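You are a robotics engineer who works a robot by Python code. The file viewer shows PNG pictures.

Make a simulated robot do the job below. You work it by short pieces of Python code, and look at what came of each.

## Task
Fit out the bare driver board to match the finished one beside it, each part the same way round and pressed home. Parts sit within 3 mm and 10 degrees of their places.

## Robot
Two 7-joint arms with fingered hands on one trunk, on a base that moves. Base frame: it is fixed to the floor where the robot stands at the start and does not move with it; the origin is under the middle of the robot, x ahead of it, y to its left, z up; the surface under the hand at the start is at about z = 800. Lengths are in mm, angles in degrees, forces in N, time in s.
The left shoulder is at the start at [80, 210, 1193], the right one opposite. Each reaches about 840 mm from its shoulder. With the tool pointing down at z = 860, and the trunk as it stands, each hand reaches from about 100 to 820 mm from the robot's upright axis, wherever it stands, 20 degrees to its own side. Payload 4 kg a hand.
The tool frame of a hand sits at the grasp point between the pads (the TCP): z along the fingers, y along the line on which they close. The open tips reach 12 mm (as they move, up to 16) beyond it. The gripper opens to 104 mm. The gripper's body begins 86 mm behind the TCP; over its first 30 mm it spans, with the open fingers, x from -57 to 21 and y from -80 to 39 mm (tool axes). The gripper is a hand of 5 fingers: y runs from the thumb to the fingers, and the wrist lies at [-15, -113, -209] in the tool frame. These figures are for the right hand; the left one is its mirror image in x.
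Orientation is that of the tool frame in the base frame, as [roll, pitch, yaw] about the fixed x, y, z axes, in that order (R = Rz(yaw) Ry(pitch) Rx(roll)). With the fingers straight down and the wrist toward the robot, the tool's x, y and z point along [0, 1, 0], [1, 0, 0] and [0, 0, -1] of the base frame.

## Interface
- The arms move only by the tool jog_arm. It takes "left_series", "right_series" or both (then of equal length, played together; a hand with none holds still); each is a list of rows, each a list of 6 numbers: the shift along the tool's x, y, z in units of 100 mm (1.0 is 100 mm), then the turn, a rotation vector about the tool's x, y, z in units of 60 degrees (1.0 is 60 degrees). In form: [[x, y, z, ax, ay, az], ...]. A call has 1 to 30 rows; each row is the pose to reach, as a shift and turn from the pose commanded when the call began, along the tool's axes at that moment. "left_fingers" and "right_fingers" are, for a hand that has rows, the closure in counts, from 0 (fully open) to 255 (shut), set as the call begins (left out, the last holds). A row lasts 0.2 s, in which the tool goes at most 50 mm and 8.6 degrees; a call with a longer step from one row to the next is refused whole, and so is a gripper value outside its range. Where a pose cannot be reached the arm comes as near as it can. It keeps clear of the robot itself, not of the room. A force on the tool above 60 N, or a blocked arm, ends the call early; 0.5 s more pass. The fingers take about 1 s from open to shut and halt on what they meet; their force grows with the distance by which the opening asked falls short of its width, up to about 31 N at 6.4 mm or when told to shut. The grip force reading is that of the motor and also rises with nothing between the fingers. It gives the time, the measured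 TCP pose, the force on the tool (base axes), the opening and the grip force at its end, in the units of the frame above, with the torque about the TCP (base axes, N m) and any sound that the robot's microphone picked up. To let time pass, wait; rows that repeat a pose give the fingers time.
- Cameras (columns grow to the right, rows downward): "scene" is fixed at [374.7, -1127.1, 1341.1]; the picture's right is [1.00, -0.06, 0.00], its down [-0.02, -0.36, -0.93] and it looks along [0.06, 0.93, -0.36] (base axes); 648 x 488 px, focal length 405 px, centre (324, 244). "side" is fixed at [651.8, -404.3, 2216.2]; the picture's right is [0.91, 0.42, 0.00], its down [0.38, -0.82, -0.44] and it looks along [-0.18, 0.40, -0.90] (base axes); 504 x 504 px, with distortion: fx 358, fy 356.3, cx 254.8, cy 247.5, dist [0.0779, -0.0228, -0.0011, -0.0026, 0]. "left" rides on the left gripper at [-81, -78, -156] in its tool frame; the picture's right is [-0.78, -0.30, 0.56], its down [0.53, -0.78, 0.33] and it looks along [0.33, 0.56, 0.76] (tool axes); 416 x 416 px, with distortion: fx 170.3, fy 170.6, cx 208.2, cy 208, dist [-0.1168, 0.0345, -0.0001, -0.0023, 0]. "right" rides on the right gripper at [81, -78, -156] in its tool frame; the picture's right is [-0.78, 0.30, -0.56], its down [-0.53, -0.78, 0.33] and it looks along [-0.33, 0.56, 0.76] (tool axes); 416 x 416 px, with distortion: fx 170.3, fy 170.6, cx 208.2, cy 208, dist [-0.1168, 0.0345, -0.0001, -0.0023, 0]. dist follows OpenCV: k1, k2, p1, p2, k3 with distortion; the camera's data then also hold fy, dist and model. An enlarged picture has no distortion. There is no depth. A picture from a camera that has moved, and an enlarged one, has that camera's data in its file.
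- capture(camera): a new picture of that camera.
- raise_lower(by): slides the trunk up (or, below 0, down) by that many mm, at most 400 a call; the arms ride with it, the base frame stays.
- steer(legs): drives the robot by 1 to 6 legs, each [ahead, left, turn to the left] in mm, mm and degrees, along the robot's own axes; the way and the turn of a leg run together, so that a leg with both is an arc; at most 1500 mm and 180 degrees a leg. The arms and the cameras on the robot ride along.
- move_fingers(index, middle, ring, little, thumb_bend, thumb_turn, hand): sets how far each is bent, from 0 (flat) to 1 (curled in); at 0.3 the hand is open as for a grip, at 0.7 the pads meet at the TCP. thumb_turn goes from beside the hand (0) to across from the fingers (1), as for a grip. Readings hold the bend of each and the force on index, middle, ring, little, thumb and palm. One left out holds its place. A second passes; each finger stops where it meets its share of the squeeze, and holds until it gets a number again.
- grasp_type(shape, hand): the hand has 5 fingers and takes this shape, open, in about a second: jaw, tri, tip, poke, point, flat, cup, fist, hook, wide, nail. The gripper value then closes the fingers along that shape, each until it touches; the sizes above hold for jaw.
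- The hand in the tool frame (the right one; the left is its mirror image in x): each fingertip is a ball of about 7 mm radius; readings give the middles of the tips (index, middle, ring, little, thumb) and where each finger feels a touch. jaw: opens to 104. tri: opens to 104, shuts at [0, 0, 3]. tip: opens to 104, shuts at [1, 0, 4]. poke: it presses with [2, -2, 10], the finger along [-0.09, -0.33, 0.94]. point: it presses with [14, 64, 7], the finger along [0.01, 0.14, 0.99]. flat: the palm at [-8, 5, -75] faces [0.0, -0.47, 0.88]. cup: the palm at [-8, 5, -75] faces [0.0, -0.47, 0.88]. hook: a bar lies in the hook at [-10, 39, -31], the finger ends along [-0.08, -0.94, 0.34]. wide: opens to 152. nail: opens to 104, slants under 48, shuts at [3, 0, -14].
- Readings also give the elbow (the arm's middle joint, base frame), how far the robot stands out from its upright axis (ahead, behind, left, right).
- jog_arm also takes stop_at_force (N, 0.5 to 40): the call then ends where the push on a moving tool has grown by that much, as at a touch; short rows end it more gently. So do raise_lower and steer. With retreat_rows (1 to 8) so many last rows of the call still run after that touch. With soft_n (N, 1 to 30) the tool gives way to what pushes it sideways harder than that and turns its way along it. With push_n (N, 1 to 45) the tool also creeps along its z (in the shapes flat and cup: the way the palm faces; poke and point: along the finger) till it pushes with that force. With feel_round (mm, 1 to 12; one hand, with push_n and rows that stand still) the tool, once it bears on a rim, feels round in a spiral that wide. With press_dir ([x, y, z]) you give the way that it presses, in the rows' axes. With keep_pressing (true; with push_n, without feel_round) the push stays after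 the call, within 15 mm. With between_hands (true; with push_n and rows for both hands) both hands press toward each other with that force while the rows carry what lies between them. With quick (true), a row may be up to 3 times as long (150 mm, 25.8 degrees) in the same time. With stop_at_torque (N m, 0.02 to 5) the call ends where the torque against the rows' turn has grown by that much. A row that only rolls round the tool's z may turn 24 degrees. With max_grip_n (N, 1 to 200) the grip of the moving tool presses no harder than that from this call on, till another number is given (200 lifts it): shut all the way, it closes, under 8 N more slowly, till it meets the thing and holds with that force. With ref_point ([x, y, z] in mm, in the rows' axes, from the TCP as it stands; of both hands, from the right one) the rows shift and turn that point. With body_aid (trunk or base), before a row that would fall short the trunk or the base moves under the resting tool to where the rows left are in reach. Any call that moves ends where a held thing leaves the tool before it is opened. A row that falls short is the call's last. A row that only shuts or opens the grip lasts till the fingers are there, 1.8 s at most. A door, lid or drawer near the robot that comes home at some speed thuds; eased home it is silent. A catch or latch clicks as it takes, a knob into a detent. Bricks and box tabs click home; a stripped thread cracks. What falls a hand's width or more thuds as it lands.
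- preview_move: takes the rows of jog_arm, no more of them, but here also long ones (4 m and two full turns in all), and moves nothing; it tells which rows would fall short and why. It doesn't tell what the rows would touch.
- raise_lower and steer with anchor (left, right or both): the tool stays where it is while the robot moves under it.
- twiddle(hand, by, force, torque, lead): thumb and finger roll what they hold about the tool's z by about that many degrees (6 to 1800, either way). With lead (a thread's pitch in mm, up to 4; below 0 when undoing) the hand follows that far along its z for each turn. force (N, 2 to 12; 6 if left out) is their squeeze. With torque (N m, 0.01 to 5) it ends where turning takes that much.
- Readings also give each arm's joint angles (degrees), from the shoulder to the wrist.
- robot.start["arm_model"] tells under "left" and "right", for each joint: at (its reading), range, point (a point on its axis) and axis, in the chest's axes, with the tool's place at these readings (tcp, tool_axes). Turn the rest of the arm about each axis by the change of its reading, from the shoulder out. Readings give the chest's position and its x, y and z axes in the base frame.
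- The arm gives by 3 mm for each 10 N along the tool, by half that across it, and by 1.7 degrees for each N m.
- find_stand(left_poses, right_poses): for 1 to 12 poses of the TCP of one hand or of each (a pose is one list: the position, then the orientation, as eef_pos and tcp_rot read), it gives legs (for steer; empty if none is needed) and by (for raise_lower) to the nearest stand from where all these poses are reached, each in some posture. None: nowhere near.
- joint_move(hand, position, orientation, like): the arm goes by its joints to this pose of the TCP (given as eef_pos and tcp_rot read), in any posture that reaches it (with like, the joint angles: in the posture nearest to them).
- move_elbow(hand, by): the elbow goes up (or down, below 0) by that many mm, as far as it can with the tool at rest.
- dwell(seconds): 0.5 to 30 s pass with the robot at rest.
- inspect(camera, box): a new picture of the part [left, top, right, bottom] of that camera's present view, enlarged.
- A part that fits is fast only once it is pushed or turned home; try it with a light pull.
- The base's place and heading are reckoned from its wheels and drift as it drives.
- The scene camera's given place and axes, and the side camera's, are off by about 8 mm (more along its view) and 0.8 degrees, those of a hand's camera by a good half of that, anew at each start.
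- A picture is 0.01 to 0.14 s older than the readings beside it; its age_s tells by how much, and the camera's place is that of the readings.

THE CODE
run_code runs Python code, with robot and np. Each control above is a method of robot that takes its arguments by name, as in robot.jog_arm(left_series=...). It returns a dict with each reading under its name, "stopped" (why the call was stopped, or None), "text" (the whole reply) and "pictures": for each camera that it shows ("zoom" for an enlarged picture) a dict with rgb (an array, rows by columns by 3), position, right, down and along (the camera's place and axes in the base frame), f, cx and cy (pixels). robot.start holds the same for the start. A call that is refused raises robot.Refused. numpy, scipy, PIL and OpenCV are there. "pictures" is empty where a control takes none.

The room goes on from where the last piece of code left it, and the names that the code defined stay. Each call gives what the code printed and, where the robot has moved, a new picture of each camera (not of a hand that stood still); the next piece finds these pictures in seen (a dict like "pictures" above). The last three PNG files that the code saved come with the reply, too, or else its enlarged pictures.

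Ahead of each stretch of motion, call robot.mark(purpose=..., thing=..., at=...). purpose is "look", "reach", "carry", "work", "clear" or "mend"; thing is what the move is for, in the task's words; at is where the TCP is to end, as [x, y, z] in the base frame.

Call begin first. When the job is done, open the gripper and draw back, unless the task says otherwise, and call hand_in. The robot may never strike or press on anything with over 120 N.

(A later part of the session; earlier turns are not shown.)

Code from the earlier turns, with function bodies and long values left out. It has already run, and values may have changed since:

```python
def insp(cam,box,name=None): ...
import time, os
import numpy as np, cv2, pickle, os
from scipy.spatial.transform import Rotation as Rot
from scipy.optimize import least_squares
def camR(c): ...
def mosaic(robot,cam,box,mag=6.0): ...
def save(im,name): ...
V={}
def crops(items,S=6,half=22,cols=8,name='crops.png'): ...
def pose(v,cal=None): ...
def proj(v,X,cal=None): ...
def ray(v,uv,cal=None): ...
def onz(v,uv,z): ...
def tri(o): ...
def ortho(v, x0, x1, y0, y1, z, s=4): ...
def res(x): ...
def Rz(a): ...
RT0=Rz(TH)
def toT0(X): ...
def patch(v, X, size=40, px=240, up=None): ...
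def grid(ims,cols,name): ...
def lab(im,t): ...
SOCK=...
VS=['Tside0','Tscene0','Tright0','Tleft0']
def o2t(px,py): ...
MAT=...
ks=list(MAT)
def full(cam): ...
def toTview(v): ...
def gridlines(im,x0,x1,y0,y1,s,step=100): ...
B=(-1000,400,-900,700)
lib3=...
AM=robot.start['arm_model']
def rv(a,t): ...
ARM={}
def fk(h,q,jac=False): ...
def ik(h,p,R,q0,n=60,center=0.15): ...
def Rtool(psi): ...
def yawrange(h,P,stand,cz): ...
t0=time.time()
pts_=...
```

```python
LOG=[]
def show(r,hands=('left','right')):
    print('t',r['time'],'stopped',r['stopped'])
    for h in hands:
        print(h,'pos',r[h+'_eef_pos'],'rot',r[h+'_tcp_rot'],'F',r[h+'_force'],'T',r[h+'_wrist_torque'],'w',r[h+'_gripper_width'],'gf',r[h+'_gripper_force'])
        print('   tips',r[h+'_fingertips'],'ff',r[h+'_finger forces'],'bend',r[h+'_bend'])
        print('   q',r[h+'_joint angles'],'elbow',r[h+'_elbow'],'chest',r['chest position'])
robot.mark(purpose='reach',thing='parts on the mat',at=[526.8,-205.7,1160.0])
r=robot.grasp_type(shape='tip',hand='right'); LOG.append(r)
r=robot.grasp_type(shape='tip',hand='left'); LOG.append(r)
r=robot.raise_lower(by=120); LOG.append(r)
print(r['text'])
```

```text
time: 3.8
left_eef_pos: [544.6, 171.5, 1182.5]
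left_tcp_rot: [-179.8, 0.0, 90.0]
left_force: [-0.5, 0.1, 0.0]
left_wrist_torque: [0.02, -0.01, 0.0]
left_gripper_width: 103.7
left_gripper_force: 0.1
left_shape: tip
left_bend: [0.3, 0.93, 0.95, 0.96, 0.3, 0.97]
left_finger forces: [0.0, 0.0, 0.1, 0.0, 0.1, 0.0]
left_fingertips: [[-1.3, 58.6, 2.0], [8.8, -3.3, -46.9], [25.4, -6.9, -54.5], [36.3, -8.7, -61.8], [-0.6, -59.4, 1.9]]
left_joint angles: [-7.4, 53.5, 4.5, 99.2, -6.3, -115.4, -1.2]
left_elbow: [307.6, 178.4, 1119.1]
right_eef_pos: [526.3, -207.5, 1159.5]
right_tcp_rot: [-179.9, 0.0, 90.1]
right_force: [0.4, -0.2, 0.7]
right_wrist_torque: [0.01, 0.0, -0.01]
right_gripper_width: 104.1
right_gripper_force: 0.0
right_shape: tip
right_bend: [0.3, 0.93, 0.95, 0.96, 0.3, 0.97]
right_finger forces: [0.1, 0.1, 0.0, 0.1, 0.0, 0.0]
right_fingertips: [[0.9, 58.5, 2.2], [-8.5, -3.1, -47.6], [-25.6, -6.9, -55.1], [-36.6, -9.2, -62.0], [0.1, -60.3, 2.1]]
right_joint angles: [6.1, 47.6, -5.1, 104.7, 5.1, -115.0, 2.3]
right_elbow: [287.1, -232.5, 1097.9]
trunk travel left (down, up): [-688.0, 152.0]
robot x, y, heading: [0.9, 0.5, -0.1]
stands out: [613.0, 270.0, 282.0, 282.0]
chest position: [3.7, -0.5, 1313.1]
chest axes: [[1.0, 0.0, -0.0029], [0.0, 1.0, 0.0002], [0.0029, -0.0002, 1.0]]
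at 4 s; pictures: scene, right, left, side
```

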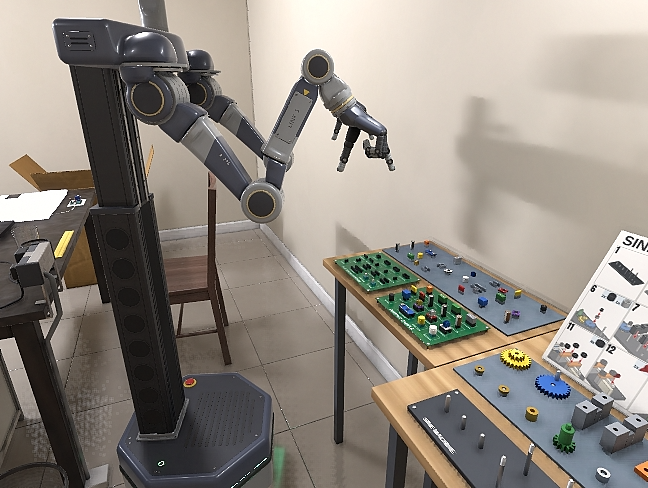

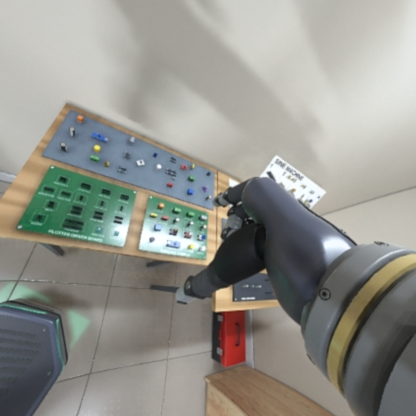

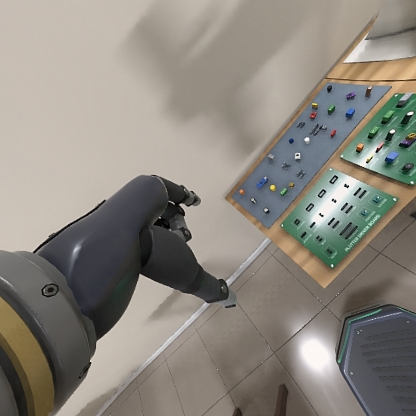

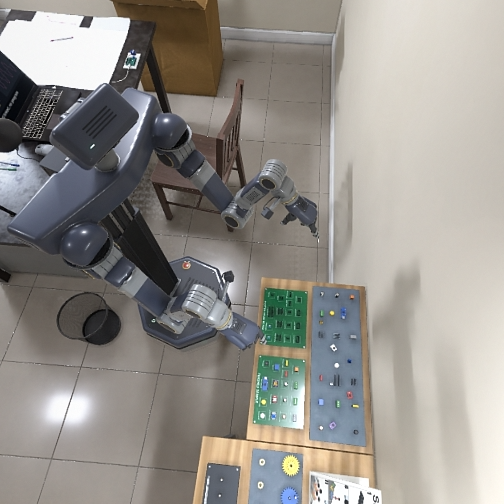

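```python
V['right1']=mosaic(robot,'right',[10,100,225,262],mag=6); V['right1']['r']=LOG[-1]
V['left1']=mosaic(robot,'left',[225,80,416,275],mag=6); V['left1']['r']=LOG[-1]
V['right0']['r']=robot.start; V['left0']['r']=robot.start
V['side1']=mosaic(robot,'side',[245,275,378,448])
a=mosaic(robot,'scene',[310,90,418,175]); b=mosaic(robot,'right',[165,165,290,315],mag=4); c=mosaic(robot,'left',[140,170,260,320],mag=4)
save(a,'a.png'); save(b,'b.png'); save(c,'c.png')
```

```text
at 4 s; pictures: a.png, b.png, c.png
```

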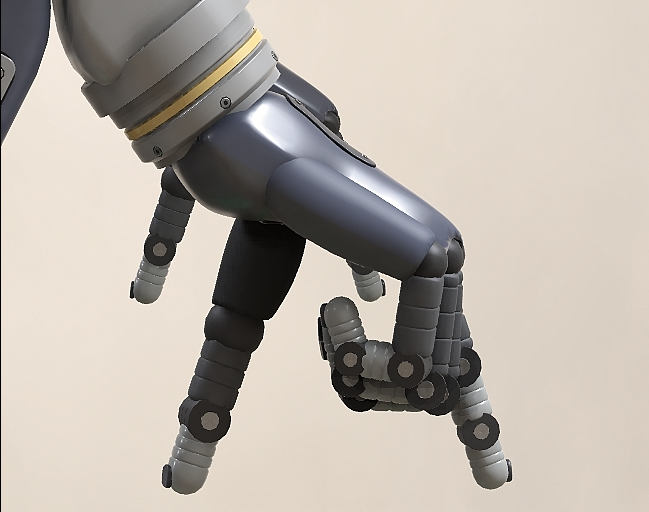

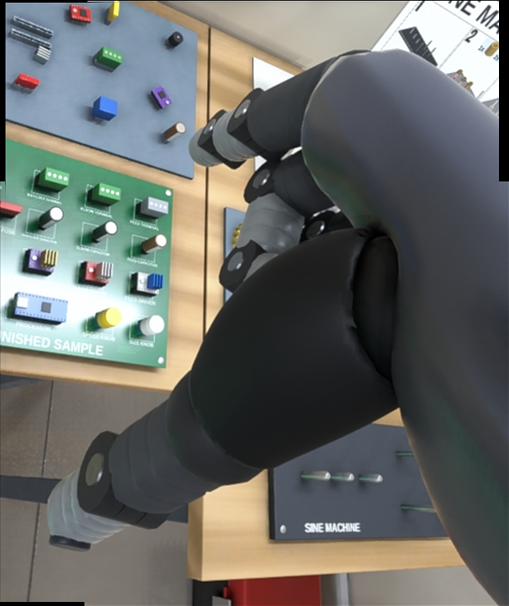

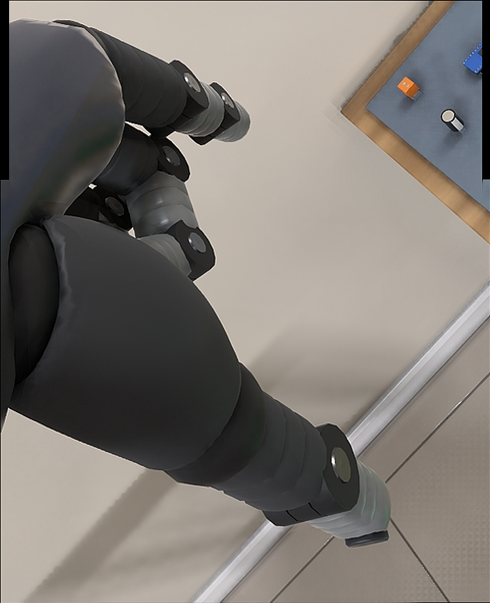

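```python
lib4=r'''
from scipy.ndimage import map_coordinates, gaussian_filter
# primitives: ('box',cx,cy,z0,z1,sx,sy) ('cyl',cx,cy,z0,z1,d) ('rect',cx,cy,z,sx,sy) ('circ',cx,cy,z,d) in the part frame
def prim_samples(pr,camloc,step=1.0):
    # returns param handles (so samples stay fixed while sizes change)
    k=pr[0]; out=[]
    if k in('box','rect'):
        if k=='box': _,cx,cy,z0,z1,sx,sy=pr[:7]
        else: _,cx,cy,z0,sx,sy=pr[:6]; z1=z0
        c=np.array([cx,cy,(z0+z1)/2]); hs=np.array([sx/2,sy/2,(z1-z0)/2]); rel=camloc-c
        for a in range(3):
            if k=='rect' and a==2: continue
            b,d=[i for i in range(3) if i!=a]
            for sb in(-1,1):
                for sd in(-1,1):
                    if k=='rect':
                        if sd==-1: continue
                    elif not(sb*rel[b]>hs[b] or sd*rel[d]>hs[d]): continue
                    n=max(1,int(2*hs[a]/step)-1)
                    for t in (np.arange(n)+1)/(n+1)*2-1:
                        u=np.zeros(3); u[a]=t; u[b]=sb; u[d]=sd; tg=np.zeros(3); tg[a]=1
                        out.append((u,tg))
    else:
        if k=='cyl': _,cx,cy,z0,z1,dd=pr[:6]
        else: _,cx,cy,z0,dd=pr[:5]; z1=z0
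        rel=camloc[:2]-[cx,cy]; a0=np.arctan2(rel[1],rel[0]); n=max(10,int(np.pi*dd/step))
        for a in a0+np.arange(n)*2*np.pi/n:
            tg=np.array([-np.sin(a),np.cos(a),0])
            out.append((np.array([np.cos(a),np.sin(a),1]),tg))
            if k=='cyl' and np.cos(a-a0)>0.2: out.append((np.array([np.cos(a),np.sin(a),-1]),tg))
        if k=='cyl':
            da=np.arccos(min(1,dd/2/np.linalg.norm(rel))); n=max(1,int((z1-z0)/step)-1)
            for a in(a0-da,a0+da):
                for t in (np.arange(n)+1)/(n+1)*2-1: out.append((np.array([np.cos(a),np.sin(a),t]),np.array([0,0,1.])))
    return np.array([o[0] for o in out]),np.array([o[1] for o in out])
def prim_ch(pr):
    k=pr[0]
    if k=='box': return np.array([pr[1],pr[2],(pr[3]+pr[4])/2]),np.array([pr[5]/2,pr[6]/2,(pr[4]-pr[3])/2])
    if k=='rect': return np.array([pr[1],pr[2],pr[3]]),np.array([pr[4]/2,pr[5]/2,0])
    if k=='cyl': return np.array([pr[1],pr[2],(pr[3]+pr[4])/2]),np.array([pr[5]/2,pr[5]/2,(pr[4]-pr[3])/2])
    return np.array([pr[1],pr[2],pr[3]]),np.array([pr[4]/2,pr[4]/2,0])
def hidden(P,camloc,pr,eps=0.15):
    if pr[0] in('rect','circ'): return np.zeros(len(P),bool)
    c,hs=prim_ch(pr); hs=np.maximum(hs-eps,0.01); D=camloc-P; o=P-c
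    with np.errstate(all='ignore'):
        t1=(-hs-o)/D; t2=(hs-o)/D; lo=np.minimum(t1,t2); hi=np.maximum(t1,t2)
        if pr[0]=='box': return (lo.max(1)<hi.min(1))&(hi.min(1)>0)
        a=(D[:,:2]**2).sum(1); b=(o[:,:2]*D[:,:2]).sum(1); cc=(o[:,:2]**2).sum(1)-hs[0]**2; disc=b*b-a*cc
        sq=np.sqrt(np.maximum(disc,0)); l=np.maximum((-b-sq)/a,lo[:,2]); h=np.minimum((-b+sq)/a,hi[:,2])
        return (disc>0)&(l<h)&(h>0)
def samples(prims,camloc,step=1.0):
    S=[]
    for i,pr in enumerate(prims):
        if pr[-1]=='occ': S.append((np.zeros((0,3)),np.zeros((0,3)))); continue
        U,Tg=prim_samples(pr,camloc,step); c,hs=prim_ch(pr); P=c+U*hs; ok=np.ones(len(P),bool)
        for j,p2 in enumerate(prims):
            if j!=i: ok&=~hidden(P,camloc,p2)
        S.append((U[ok],Tg[ok]))
    return S
def spts(prims,S):
    return np.vstack([prim_ch(pr)[0]+U*prim_ch(pr)[1] for pr,(U,Tg) in zip(prims,S)])
def smooth(c):
    if 'sm' not in c: c['sm']=np.stack([gaussian_filter(np.sqrt(c['rgb'][...,i].astype(np.float32)+8)*16,0.7) for i in range(3)],-1)
    return c['sm']
def find_edges(c,uv,nrm,rad,thr=5.0):
    im=smooth(c); ts=np.arange(-rad-1,rad+1.01,0.25); Q=uv[:,None,:]+ts[None,:,None]*nrm[:,None,:]-0.5
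    tg=np.stack([-nrm[:,1],nrm[:,0]],1)
    prof=0
    for s in(-1,0,1):
        Q2=(Q+s*tg[:,None,:]).astype(np.float32); prof=prof+cv2.remap(im,Q2[...,0],Q2[...,1],cv2.INTER_CUBIC)/3
    g=np.linalg.norm(prof[:,4:]-prof[:,:-4],axis=2); t=ts[2:-2]
    pk=np.zeros_like(g,bool); pk[:,1:-1]=(g[:,1:-1]>=g[:,:-2])&(g[:,1:-1]>=g[:,2:])
    sc=g*pk*np.exp(-0.5*(t/(rad*0.7))**2)[None]; i=sc.argmax(1); n=np.arange(len(uv)); i2=np.clip(i,1,g.shape[1]-2)
    a,b,d=g[n,i2-1],g[n,i2],g[n,i2+1]; off=t[i2]+0.25*np.clip(0.5*(a-d)/np.minimum(a-2*b+d,-1e-6),-1,1)
    H,W=im.shape[:2]; ins=(uv[:,0]>rad+2)&(uv[:,0]<W-rad-2)&(uv[:,1]>rad+2)&(uv[:,1]<H-rad-2)
    ok=(sc.max(1)>0)&(b>thr)&ins
    if 'mask' in c: ok&=c['mask'][np.clip(uv[:,1].astype(int),0,H-1),np.clip(uv[:,0].astype(int),0,W-1)]>0
    return off,ok,b
def fit_edges(fun,x0,rads=(4,3,2,1.5),prior=None,step=1.0,ret=False):
    # fun(x) -> list of (view, prims, R, t)
    x=np.array(x0,float)
    for rad in rads:
        M=[]
        for v,prims,R,t in fun(x):
            c=V[v] if isinstance(v,str) else v
            S=samples(prims,R.T@(pose(c)[0]-t),step); P=spts(prims,S)@R.T+t; Tg=np.vstack([s[1] for s in S])@R.T
            uv=proj(c,P); d=proj(c,P+Tg*0.1)-uv; d/=np.linalg.norm(d,axis=1)[:,None]+1e-9; n=np.stack([-d[:,1],d[:,0]],1)
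            off,ok,st=find_edges(c,uv,n,rad); M.append((S,uv+off[:,None]*n,n,ok,np.sqrt(np.minimum(st/20,1))))
        def res(x):
            r=[]
            for (v,prims,R,t),(S,q,n,ok,w) in zip(fun(x),M):
                r.append((((proj(v,spts(prims,S)@R.T+t)-q)*n).sum(1)*w)[ok])
            r=np.concatenate(r); fs=max(0.5,rad/4); r=np.sign(r)*fs*np.sqrt(np.log1p((r/fs)**2))
            if prior is not None: r=np.r_[r,(x-np.array(x0))/np.array(prior)*0.5]
            return r
        s=least_squares(res,x,x_scale=1.0,diff_step=None,max_nfev=25); x=s.x
    if ret: return x,np.sqrt(np.mean(s.fun**2)),np.sqrt(np.diag(np.linalg.pinv(s.jac.T@s.jac)))
    return x
def overlay(v,objs,X,size=40,px=300,up=None,step=0.8):
    pa=patch(v,X,size,px,up); im=np.ascontiguousarray(pa['rgb'])
    for ob in objs:
        prims,R,t=ob[:3]; col=ob[3] if len(ob)>3 else (255,0,255)
        S=samples(prims,R.T@(pa['position']-t),step); uv=proj(pa,spts(prims,S)@R.T+t)
        for u,w in uv:
            if 0<=u<px-1 and 0<=w<px-1: im[int(w),int(u)]=col; im[max(0,int(w-0.5)):int(w+0.5)+1,max(0,int(u-0.5)):int(u+0.5)+1]=col
    return im
def Rd(a): return Rz(np.radians(a))
'''
open('/workdir/lib4.py','w').write(lib4); exec(lib4)
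I3=np.eye(3)
# board top and thickness
f=lambda x:[(v,[('box',0,0,x[0]-x[1],x[0],x[2],x[3])],I3,np.array([0,w,0.])) for v in VS for w in(0,-270) if not(v=='Tleft0' and w)]
x=fit_edges(f,[811.8,1.6,176,230],step=3); print('board',x.round(2))
f=lambda x:[(v,[('box',0,0,x[0]-x[1],x[0],x[2],x[3])],I3,np.array([205,-135,0.])) for v in VS]
x=fit_edges(f,[805,5,190,560],step=3); print('mat',x.round(2))
grid([lab(patch(v,[SOCK[k][0],SOCK[k][1],818],32,260),k+' '+v) for v in ['Tscene0','Tright0','Tleft0'] for k in ['power','t_fe','fuse_r','c_fe','relay','d_fe']],6,'f0.png')
grid([lab(patch(v,[SOCK[k][0],SOCK[k][1],818],32 if k!='proc' else 55,260),k+' '+v) for v in ['Tscene0','Tright0','Tleft0'] for k in ['buzzer','proc','k_y','k_w']],4,'f1.png')
```

```text
board [811.96   1.36 175.73 229.66]
mat [805.5    4.95 189.42 559.1 ]
at 4 s; pictures: f0.png, f1.png
```

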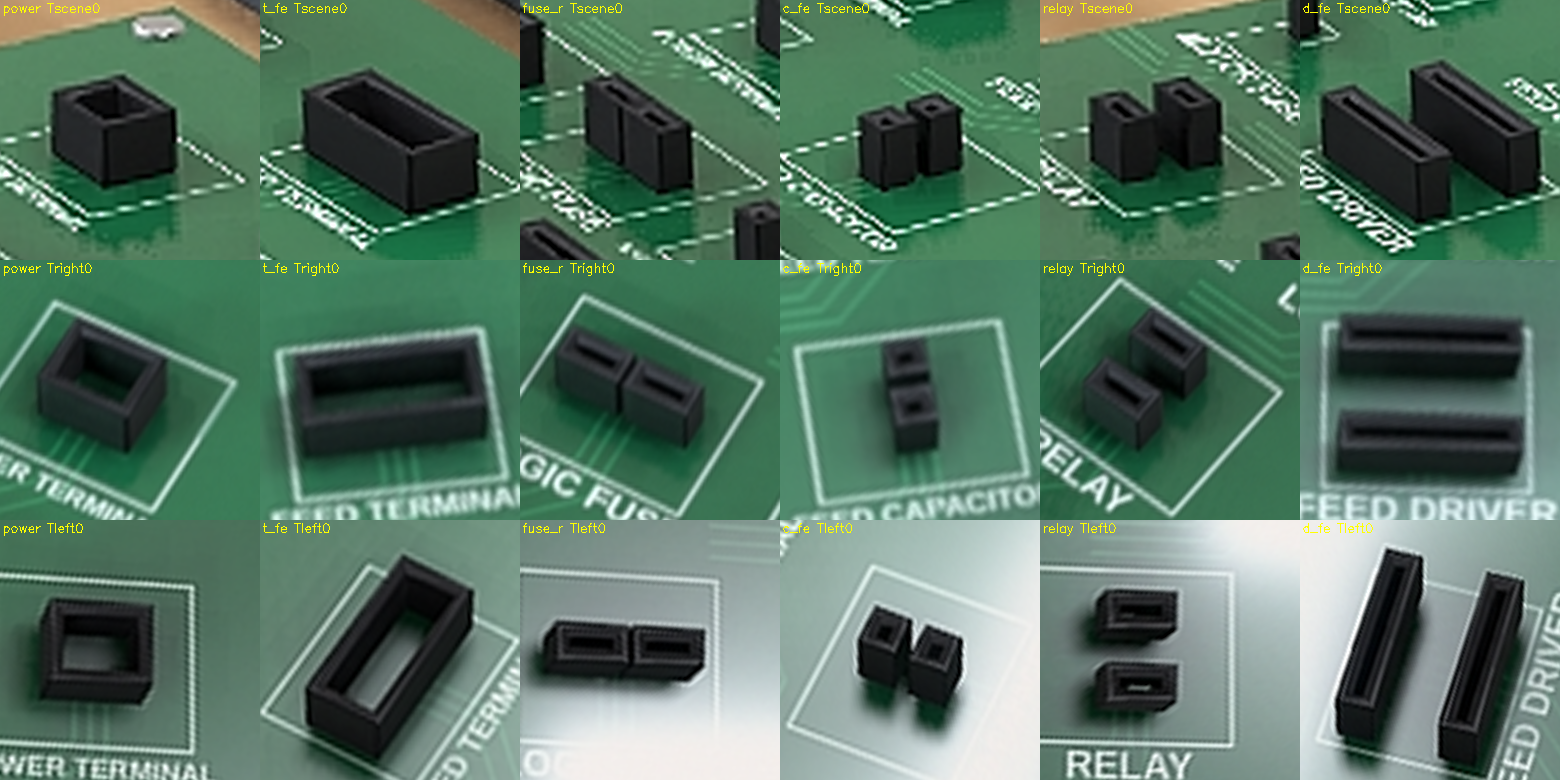

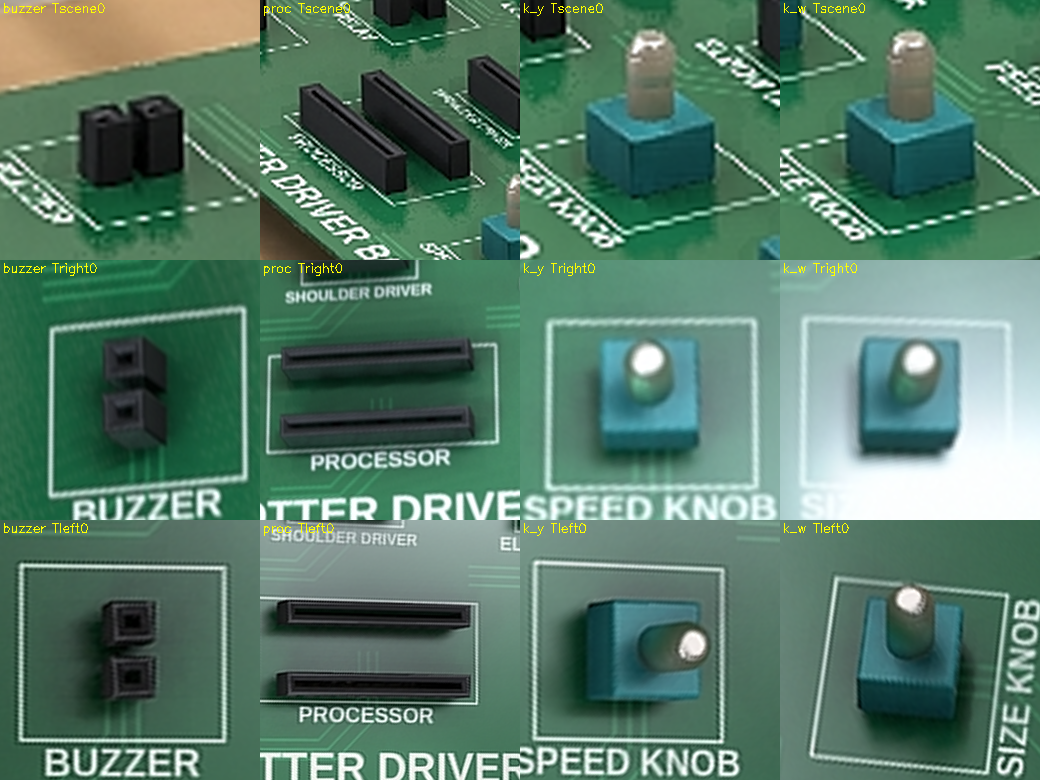

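```python
ZB=811.96; ZM=805.4
def sockprims(tp,p,z0=ZB):
    if tp=='one': return [('box',0,0,z0,z0+p[0],p[1],p[2])]
    if tp=='twou': return [('box',s*p[3],0,z0,z0+p[0],p[1],p[2]) for s in(-1,1)]
    if tp=='twow': return [('box',0,s*p[3],z0,z0+p[0],p[1],p[2]) for s in(-1,1)]
    if tp=='pot': return [('box',0,0,z0,z0+p[0],p[1],p[2]),('cyl',0,0,z0+p[0],z0+p[4],p[3])]
ST=dict(power=('one',[7.5,11,13]),t_sh=('one',[7.5,11,23]),t_el=('one',[7.5,11,23]),t_fe=('one',[7.5,11,23]),fuse_y=('twow',[7.5,5,9.5,5]),fuse_r=('twow',[7.5,5,9.5,5]),
 c_sh=('twou',[7.5,5,5,3.2]),c_el=('twou',[7.5,5,5,3.2]),c_fe=('twou',[7.5,5,5,3.2]),relay=('twou',[7.5,5,9,4.5]),d_sh=('twou',[8.5,5,22.5,6.35]),d_el=('twou',[8.5,5,22.5,6.35]),d_fe=('twou',[8.5,5,22.5,6.35]),
 buzzer=('twou',[7.5,5,5,3.4]),proc=('twou',[8.5,5,42,7.6]),k_y=('pot',[7,12,12,5.6,16]),k_w=('pot',[7,12,12,5.6,16]))
SF={}; ims=[]
for k,(tp,p0) in ST.items():
    f=lambda x:[(v,sockprims(tp,x[2:]),I3,np.array([x[0],x[1],0.])) for v in VS]
    x=fit_edges(f,list(SOCK[k])+p0,rads=(3,2.5,2,1.5),prior=[2]*(2+len(p0)),step=0.8); SF[k]=x; print(k,SOCK[k],x.round(2))
    for v in['Tscene0','Tleft0']: ims.append(overlay(v,[f(x)[0][1:]],[x[0],x[1],818],32 if k!='proc' else 50,200))
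grid(ims,8,'f0.png')
```

```text
power (55, 71) [54.98 70.76  8.47 10.34 15.31]
t_sh (55, 20) [54.99 19.93  8.59 10.38 22.91]
t_el (55, -32) [ 54.98 -32.03   8.56  10.37  23.01]
t_fe (55, -84) [ 55.03 -83.68   8.46  10.34  23.73]
fuse_y (18, 89) [17.98 89.58  8.7   4.78  9.28  5.27]
fuse_r (18, 53) [17.96 54.86  8.72  4.72 10.28  5.22]
c_sh (18, 20) [18.07 19.98  8.58  4.86  5.39  3.43]
c_el (18, -32) [ 18.03 -32.08   8.58   4.91   5.33   3.44]
c_fe (18, -84) [ 18.02 -84.03   8.59   4.95   5.26   3.43]
relay (-18, 71) [-17.95  71.79   8.43   4.65   9.83   4.47]
d_sh (-18, 20) [-17.98  19.94   8.71   4.67  22.59   6.51]
d_el (-18, -32) [-18.   -32.07   8.71   4.72  22.6    6.49]
d_fe (-18, -84) [-18.   -84.03   8.58   4.73  22.54   6.5 ]
buzzer (-56, 85) [-55.96  84.88   8.72   4.97   5.13   3.41]
proc (-56, 12) [-56.15  12.42   9.12   4.75  43.98   7.63]
k_y (-56, -45) [-56.   -44.96   8.22  11.91  11.48   5.9   15.71]
k_w (-56, -88) [-55.96 -88.     8.2   11.72  11.75   5.86  15.76]
at 4 s; pictures: f0.png
```

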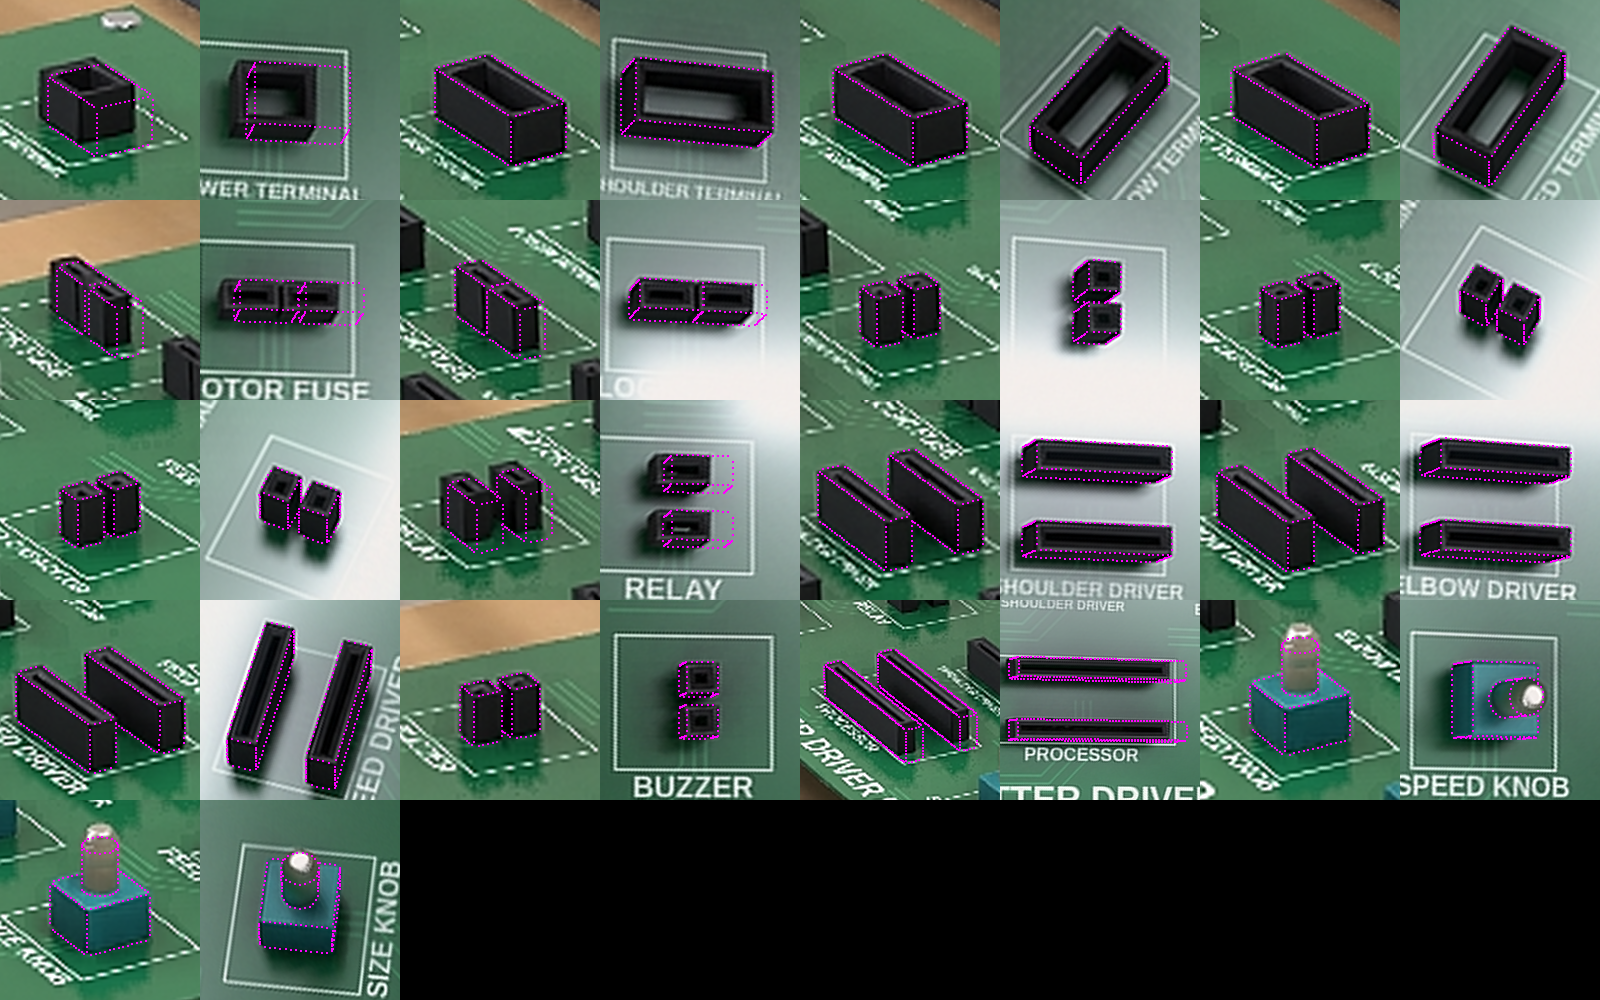

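```python
SOCK.update(power=(55,75),fuse_y=(18,93),fuse_r=(18,56),relay=(-18,75),proc=(-56,15))
ims=[]
for k in['power','fuse_y','fuse_r','relay','proc']:
    tp,p0=ST[k]; p0=[8.6]+p0[1:]
    f=lambda x:[(v,sockprims(tp,x[2:]),I3,np.array([x[0],x[1],0.])) for v in VS]
    x=fit_edges(f,list(SOCK[k])+p0,rads=(3,2.5,2,1.5),prior=[2]*(2+len(p0)),step=0.8); SF[k]=x; print(k,SOCK[k],x.round(2))
    for v in['Tscene0','Tleft0']: ims.append(overlay(v,[f(x)[0][1:]],[x[0],x[1],818],32 if k!='proc' else 55,260))
grid(ims,5,'f0.png')
ZS=820.5
# part models: origin at the seat (underside of the body), x=u, y=w as they sit on the sample
def partprims(tp,p):
    if tp=='box': return [('box',0,0,0,p[0],p[1],p[2])]
    if tp=='cyl': return [('cyl',0,0,0,p[0],p[1])]
    if tp=='fuse': return [('box',0,0,0,p[0]-2,p[1],p[2]),('box',0,0,p[0]-2,p[0],p[3],p[4])]
    if tp=='knob': return [('cyl',0,0,0,p[2],p[1]),('cyl',0,0,p[2],p[0],p[3])]
    if tp=='drv': return [('box',0,0,p[0]-1.6,p[0],p[1],p[2]),('box',0,p[3],p[0]+1,p[4],p[5],p[6])]
    if tp=='proc': return [('box',0,0,p[0]-1.6,p[0],p[1],p[2]),('box',0,p[3],p[0],p[4],p[5],p[6]),('box',0,p[7],p[0],p[0]+1,p[8],p[8])]
PTY=dict(power=('box',[14,12.5,12.5]),t_sh=('box',[14,12.5,22.5]),t_el=('box',[14,12.5,22.5]),t_fe=('box',[14,12.5,22.5]),fuse_y=('fuse',[12.5,4.5,19,5.5,19.5]),fuse_r=('fuse',[12.5,4.5,19,5.5,19.5]),
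 c_sh=('cyl',[22.5,13]),c_fe=('cyl',[22.5,13]),relay=('box',[15,15.5,19]),buzzer=('cyl',[10,13.5]),k_y=('knob',[14,16,11,15]),k_w=('knob',[14,16,11,15]),
 d_sh=('drv',[4.1,16,22,-2,15,12,10]),d_el=('drv',[4.1,16,22,-2,15,12,10]),d_fe=('drv',[4.1,16,22,-2,15,12,10]),proc=('proc',[4.1,18.5,44,18,7.5,8,8,0,8]))
PF={}; ims=[]
for k,(tp,p0) in PTY.items():
    vs=['Tside0','Tscene0']+(['Tright0'] if k not in('t_el','t_fe','k_w') else [])+(['Tleft0'] if k in('power','t_sh','fuse_y','fuse_r') else [])
    f=lambda x:[(v,partprims(tp,x[2:]),I3,np.array([x[0],x[1],ZS if tp!='knob' else 820.2])) for v in vs]
    x=fit_edges(f,[SOCK[k][0],SOCK[k][1]-270]+p0,rads=(3,2.5,2,1.5),prior=[2]*(2+len(p0)),step=0.8); PF[k]=x; print(k,SOCK[k],(x+np.r_[0,270,np.zeros(len(p0))]).round(2))
    for v in['Tscene0','Tside0']: ims.append(overlay(v,[f(x)[0][1:]],[x[0],x[1],828],36 if k!='proc' else 55,200))
grid(ims,8,'f1.png')
```

```text
power (55, 75) [55.05 74.99  8.51 10.47 12.64]
fuse_y (18, 93) [18.03 92.96  8.61  4.89  8.76  4.82]
fuse_r (18, 56) [18.01 55.96  8.68  4.78  8.79  4.86]
relay (-18, 75) [-17.97  74.99   8.6    4.73   8.72   4.51]
proc (-56, 15) [-56.    15.01   8.82   4.83  40.29   7.53]
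power (55, 75) [55.01 74.92 14.18 11.63 11.74]
t_sh (55, 20) [55.02 19.96 14.11 11.59 21.88]
t_el (55, -32) [ 55.27 -31.78  13.91  11.61  22.02]
t_fe (55, -84) [ 55.36 -83.64  13.87  11.64  22.23]
fuse_y (18, 93) [18.08 92.92 12.68  4.11 18.31  5.38 18.7 ]
fuse_r (18, 56) [18.05 55.98 12.88  4.07 18.18  5.21 18.67]
c_sh (18, 20) [18.65 19.86 22.56 11.72]
c_fe (18, -84) [ 17.65 -84.33  23.03  12.49]
relay (-18, 75) [-17.92  75.    15.63  14.92  18.46]
buzzer (-56, 85) [-55.9   84.91  10.48  13.43]
k_y (-56, -45) [-55.93 -44.91  15.75  15.33  11.51  15.07]
k_w (-56, -88) [-55.98 -87.89  15.65  15.57  10.95  15.42]
d_sh (-18, 20) [-17.98  20.1    4.46  15.85  21.85  -2.33  16.56  11.71   8.86]
d_el (-18, -32) [-18.04 -32.09   4.52  15.85  21.38  -1.63  16.12  11.82   8.83]
d_fe (-18, -84) [-18.04 -84.     4.76  16.16  22.03  -2.43  15.22  12.04   9.3 ]
proc (-56, 15) [-55.99  14.96   4.69  17.97  43.74  18.65   8.51   7.57   8.56  -2.89
   8.04]
at 4 s; pictures: f0.png, f1.png
```

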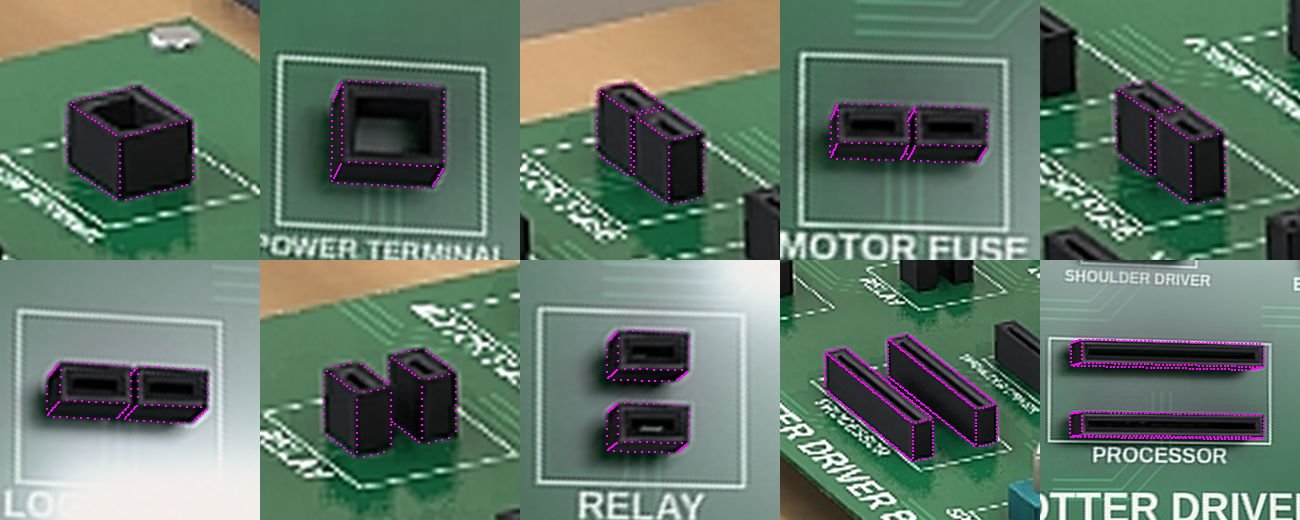

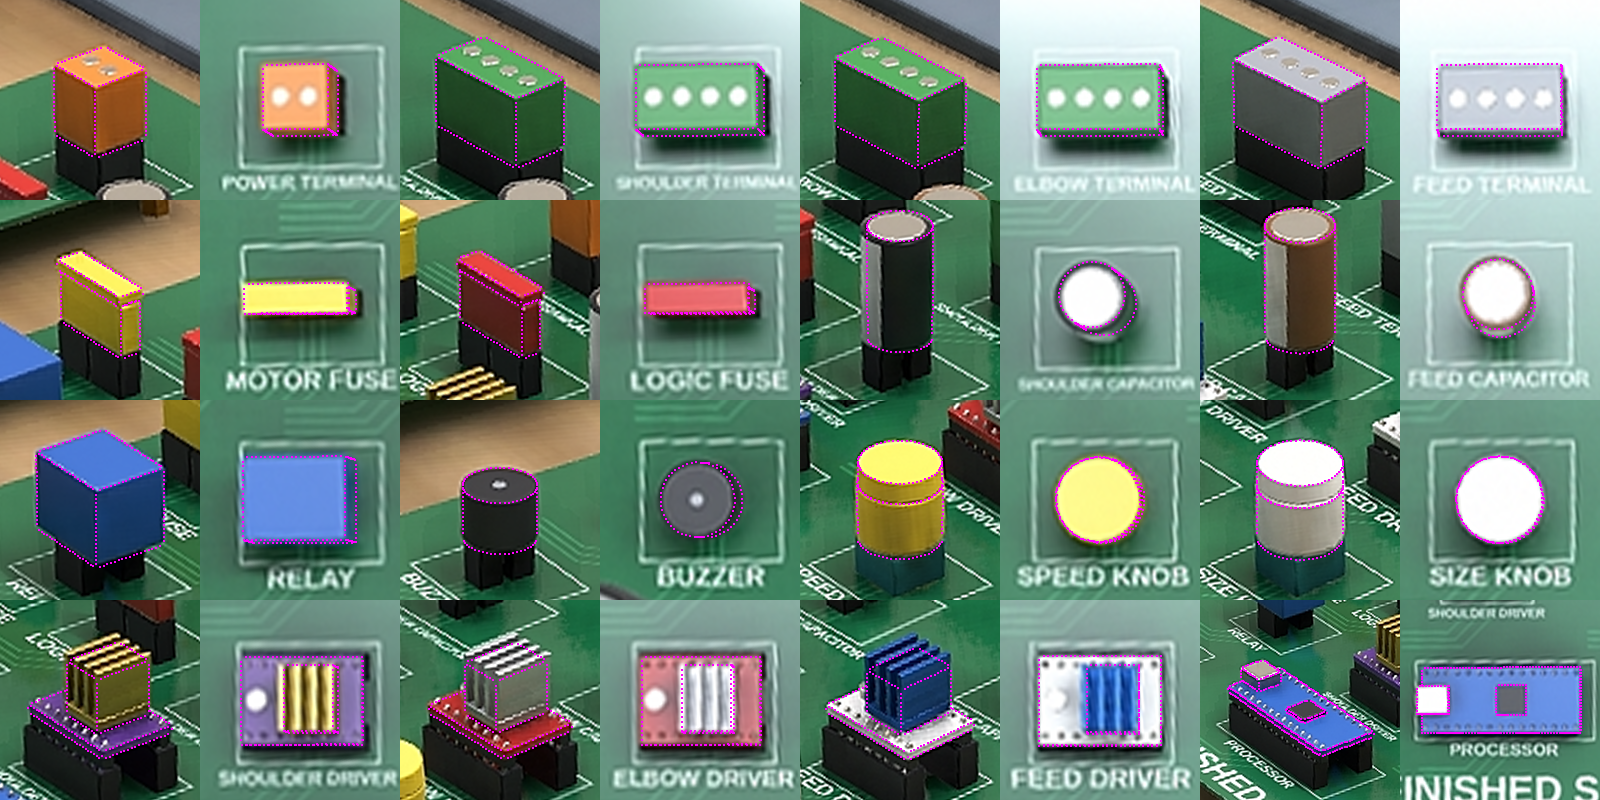

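```python
def hsprims(p): # h, length along fins (u), width (w), fin thickness
    pitch=(p[2]-p[3])/3
    return [('box',0,0,0,1.8,p[1],p[2])]+[('box',0,(i-1.5)*pitch,1.8,p[0],p[1],p[3]) for i in range(4)]
def drvprims(p): # top, u size, w size, chip w, chip size, pot w, chip h
    return [('box',0,0,p[0]-1.6,p[0],p[1],p[2]),('box',0,p[3],p[0],p[0]+p[6],p[4],p[4]),('cyl',0,p[5],p[0],p[0]+1.8,4.2)]
MP={}; ims=[]
init=dict(d_w=(drvprims,[191.6,-103,812,38],[4.5,16,22,-2.5,8,7.3,1]),d_r=(drvprims,[247,-261,812,11],[4.5,16,22,-2.5,8,7.3,1]),d_p=(drvprims,[186.3,-363,812,132],[4.5,16,22,-2.5,8,7.3,1]),
 proc=(lambda p:partprims('proc',p),[230.6,35.3,812,180],[4.6,18,44,18.6,8.5,7.6,8.6,-3,8]),
 hs_g=(hsprims,[143.5,-11.2,ZM,103],[11,12,11,1.2]),hs_b=(hsprims,[249.5,-145.3,ZM,80],[11,12,11,1.2]),hs_s=(hsprims,[183.5,-228.2,ZM,85],[11,12,11,1.2]),
 k_y=(lambda p:partprims('knob',p),[185.5,30,ZM,0],[15.7,15.6,11.3,15.2]),k_w=(lambda p:partprims('knob',p),[202,-165.5,ZM,0],[15.7,15.6,11.3,15.2]))
for k,(g,x0,p0) in init.items():
    f=lambda x:[(v,g(x[4:]),Rd(x[3]),x[:3]) for v in VS]
    pr=[3,3,3 if k[0] in'dp' else 0.01,10 if k[0]!='k' else 0.01]+[0.01 if k[0] in'dp' else 2]+[1]*(len(p0)-1)
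    x=fit_edges(f,x0+p0,rads=(3,3,2.5,2,1.5,1.5),prior=pr,step=0.7); MP[k]=x; print(k,x.round(2))
    for v in VS: ims.append(overlay(v,[f(x)[0][1:]],[x[0],x[1],813],32 if k!='proc' else 55,200))
grid(ims,8,'f0.png')
```

```text
d_w [ 1.9245e+02 -1.0173e+02  8.1287e+02  3.7510e+01  4.5000e+00  1.6150e+01
  2.2170e+01 -1.9500e+00  7.9000e+00  7.8700e+00  7.1000e-01]
d_r [ 248.08 -260.74  812.81   12.68    4.5    16.02   21.65   -1.93    8.16
    8.04    0.87]
d_p [ 186.77 -363.13  812.74  131.93    4.5    15.85   21.84   -2.03    8.01
    7.6     1.17]
proc [231.07  36.9  812.35 177.76   4.6   17.24  43.52  18.51   8.68   7.69
   8.65  -2.93   8.04]
hs_g [ 1.4312e+02 -9.0200e+00  8.0541e+02  1.0539e+02  1.2070e+01  1.1640e+01
  7.4400e+00  3.5000e-01]
hs_b [ 250.51 -143.9   805.4    80.42   11.26   11.79    8.82    1.47]
hs_s [ 184.38 -227.86  805.41   82.56   11.06   11.33   10.15    1.36]
k_y [186.67  31.69 805.41   0.    15.56  15.26  10.48  15.02]
k_w [ 203.14 -164.97  805.41    0.     15.68   15.65   10.71   15.28]
at 4 s; pictures: f0.png
```

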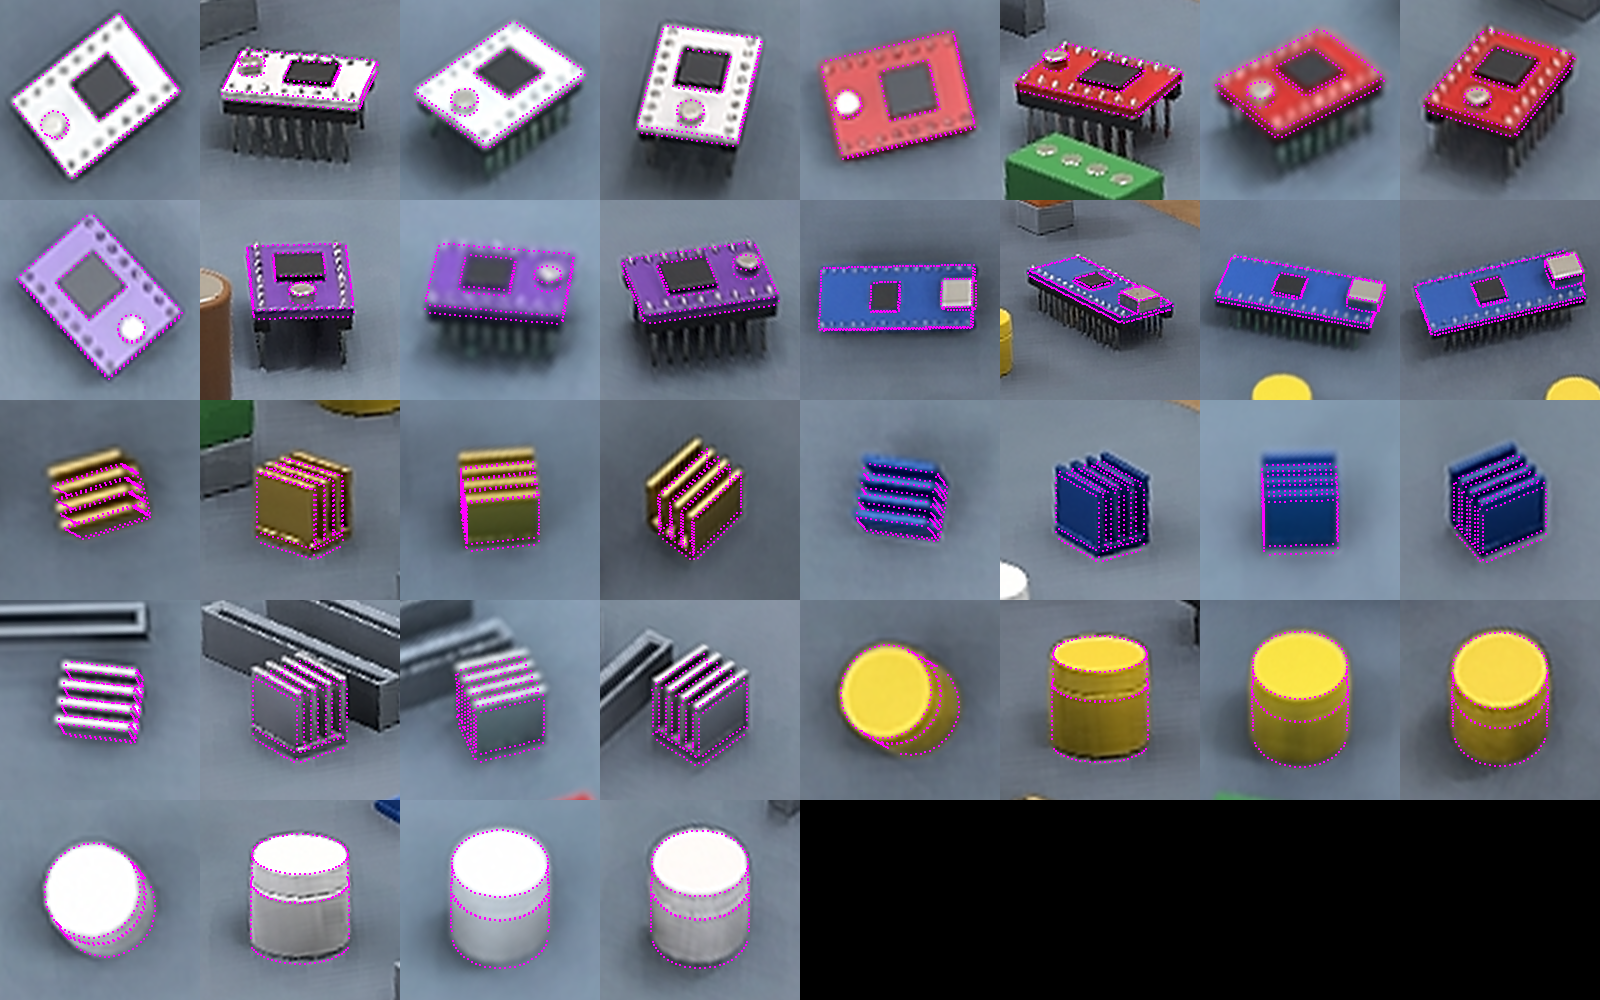

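```python
np.set_printoptions(suppress=True,linewidth=160)
ims=[]
for k,x0 in dict(hs_g=[144.6,-9.3,104],hs_b=[251.4,-143.9,80],hs_s=[184.7,-227.9,83]).items():
    f=lambda x:[(v,hsprims(x[3:]),Rd(x[2]),np.array([x[0],x[1],ZM])) for v in VS]
    x=fit_edges(f,x0+[11.3,11.5,11,1.4],rads=(1.5,1.5,1.2,1.2),prior=[2,2,10,.3,.2,.2,.03],step=0.7); MP[k]=np.r_[x[:2],ZM,x[2:]]; print(k,x.round(2))
    for v in VS: ims.append(overlay(v,[f(x)[0][1:]],[x[0],x[1],813],26,200))
HOLD=dict(power=('power',-90),cap2=('c_sh',0),cap1=('c_sh',90),cap3=('c_sh',0),tg1=('t_sh',180),tg2=('t_sh',0),t_fe=('t_sh',90),fuse_r=('fuse_r',0),fuse_y=('fuse_r',90),relay=('relay',0),buzzer=('buzzer',90))
DIM={'power':('box',[14.1,11.7,11.8]),'t_sh':('box',[14.1,11.7,21.9]),'fuse_r':('fuse',[12.8,4.1,18.3,5.3,18.7]),'c_sh':('cyl',[22.5,12.8]),'relay':('box',[15.6,15,18.6]),'buzzer':('cyl',[10.5,13.5])}
for k,(tp,a) in HOLD.items():
    st,sp=ST[tp][0],SF[tp][2:].copy()
    vs=[v for v in VS if not(k=='cap3' and v=='Tright0')]
    def f(x):
        sp2=sp.copy(); sp2[0]=x[2]-ZM
        pr=[(q[0],q[1],q[2],q[3]+x[2],q[4]+x[2])+q[5:] for q in partprims(*DIM[tp])]+sockprims(st,sp2,ZM)
        return [(v,pr,Rd(x[3]),np.array([x[0],x[1],0])) for v in vs]
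    x=fit_edges(f,list(MAT[k])+[814,a],rads=(2.5,2,1.5,1.5),prior=[2,2,2,5],step=0.7); MP[k]=x; print(k,x.round(2))
    for v in ['Tscene0','Tleft0']: ims.append(overlay(v,[f(x)[0][1:]],[x[0],x[1],819],38,200))
grid(ims,8,'f0.png')
```

```text
hs_g [144.28  -8.66 103.39  12.39  11.56  10.24   1.39]
hs_b [ 251.22 -143.93   80.05   11.27   11.66   10.4     1.4 ]
hs_s [ 184.4  -227.87   82.38   11.03   11.28   10.22    1.39]
power [265.21 105.02 814.19 -90.69]
cap2 [205.13 105.01 814.53  -0.51]
cap1 [145.22 104.9  814.46  88.79]
cap3 [ 144.91 -374.91  814.18    0.29]
tg1 [145.16  24.94 814.23 179.09]
tg2 [ 205.   -295.05  814.42    0.53]
t_fe [265.03 -55.16 814.35  89.73]
fuse_r [ 145.09 -215.03  814.26    0.21]
fuse_y [ 264.95 -295.07  814.45   90.13]
relay [ 145.01 -295.06  814.3     0.54]
buzzer [ 264.96 -375.01  814.37   88.84]
at 4 s; pictures: f0.png
```

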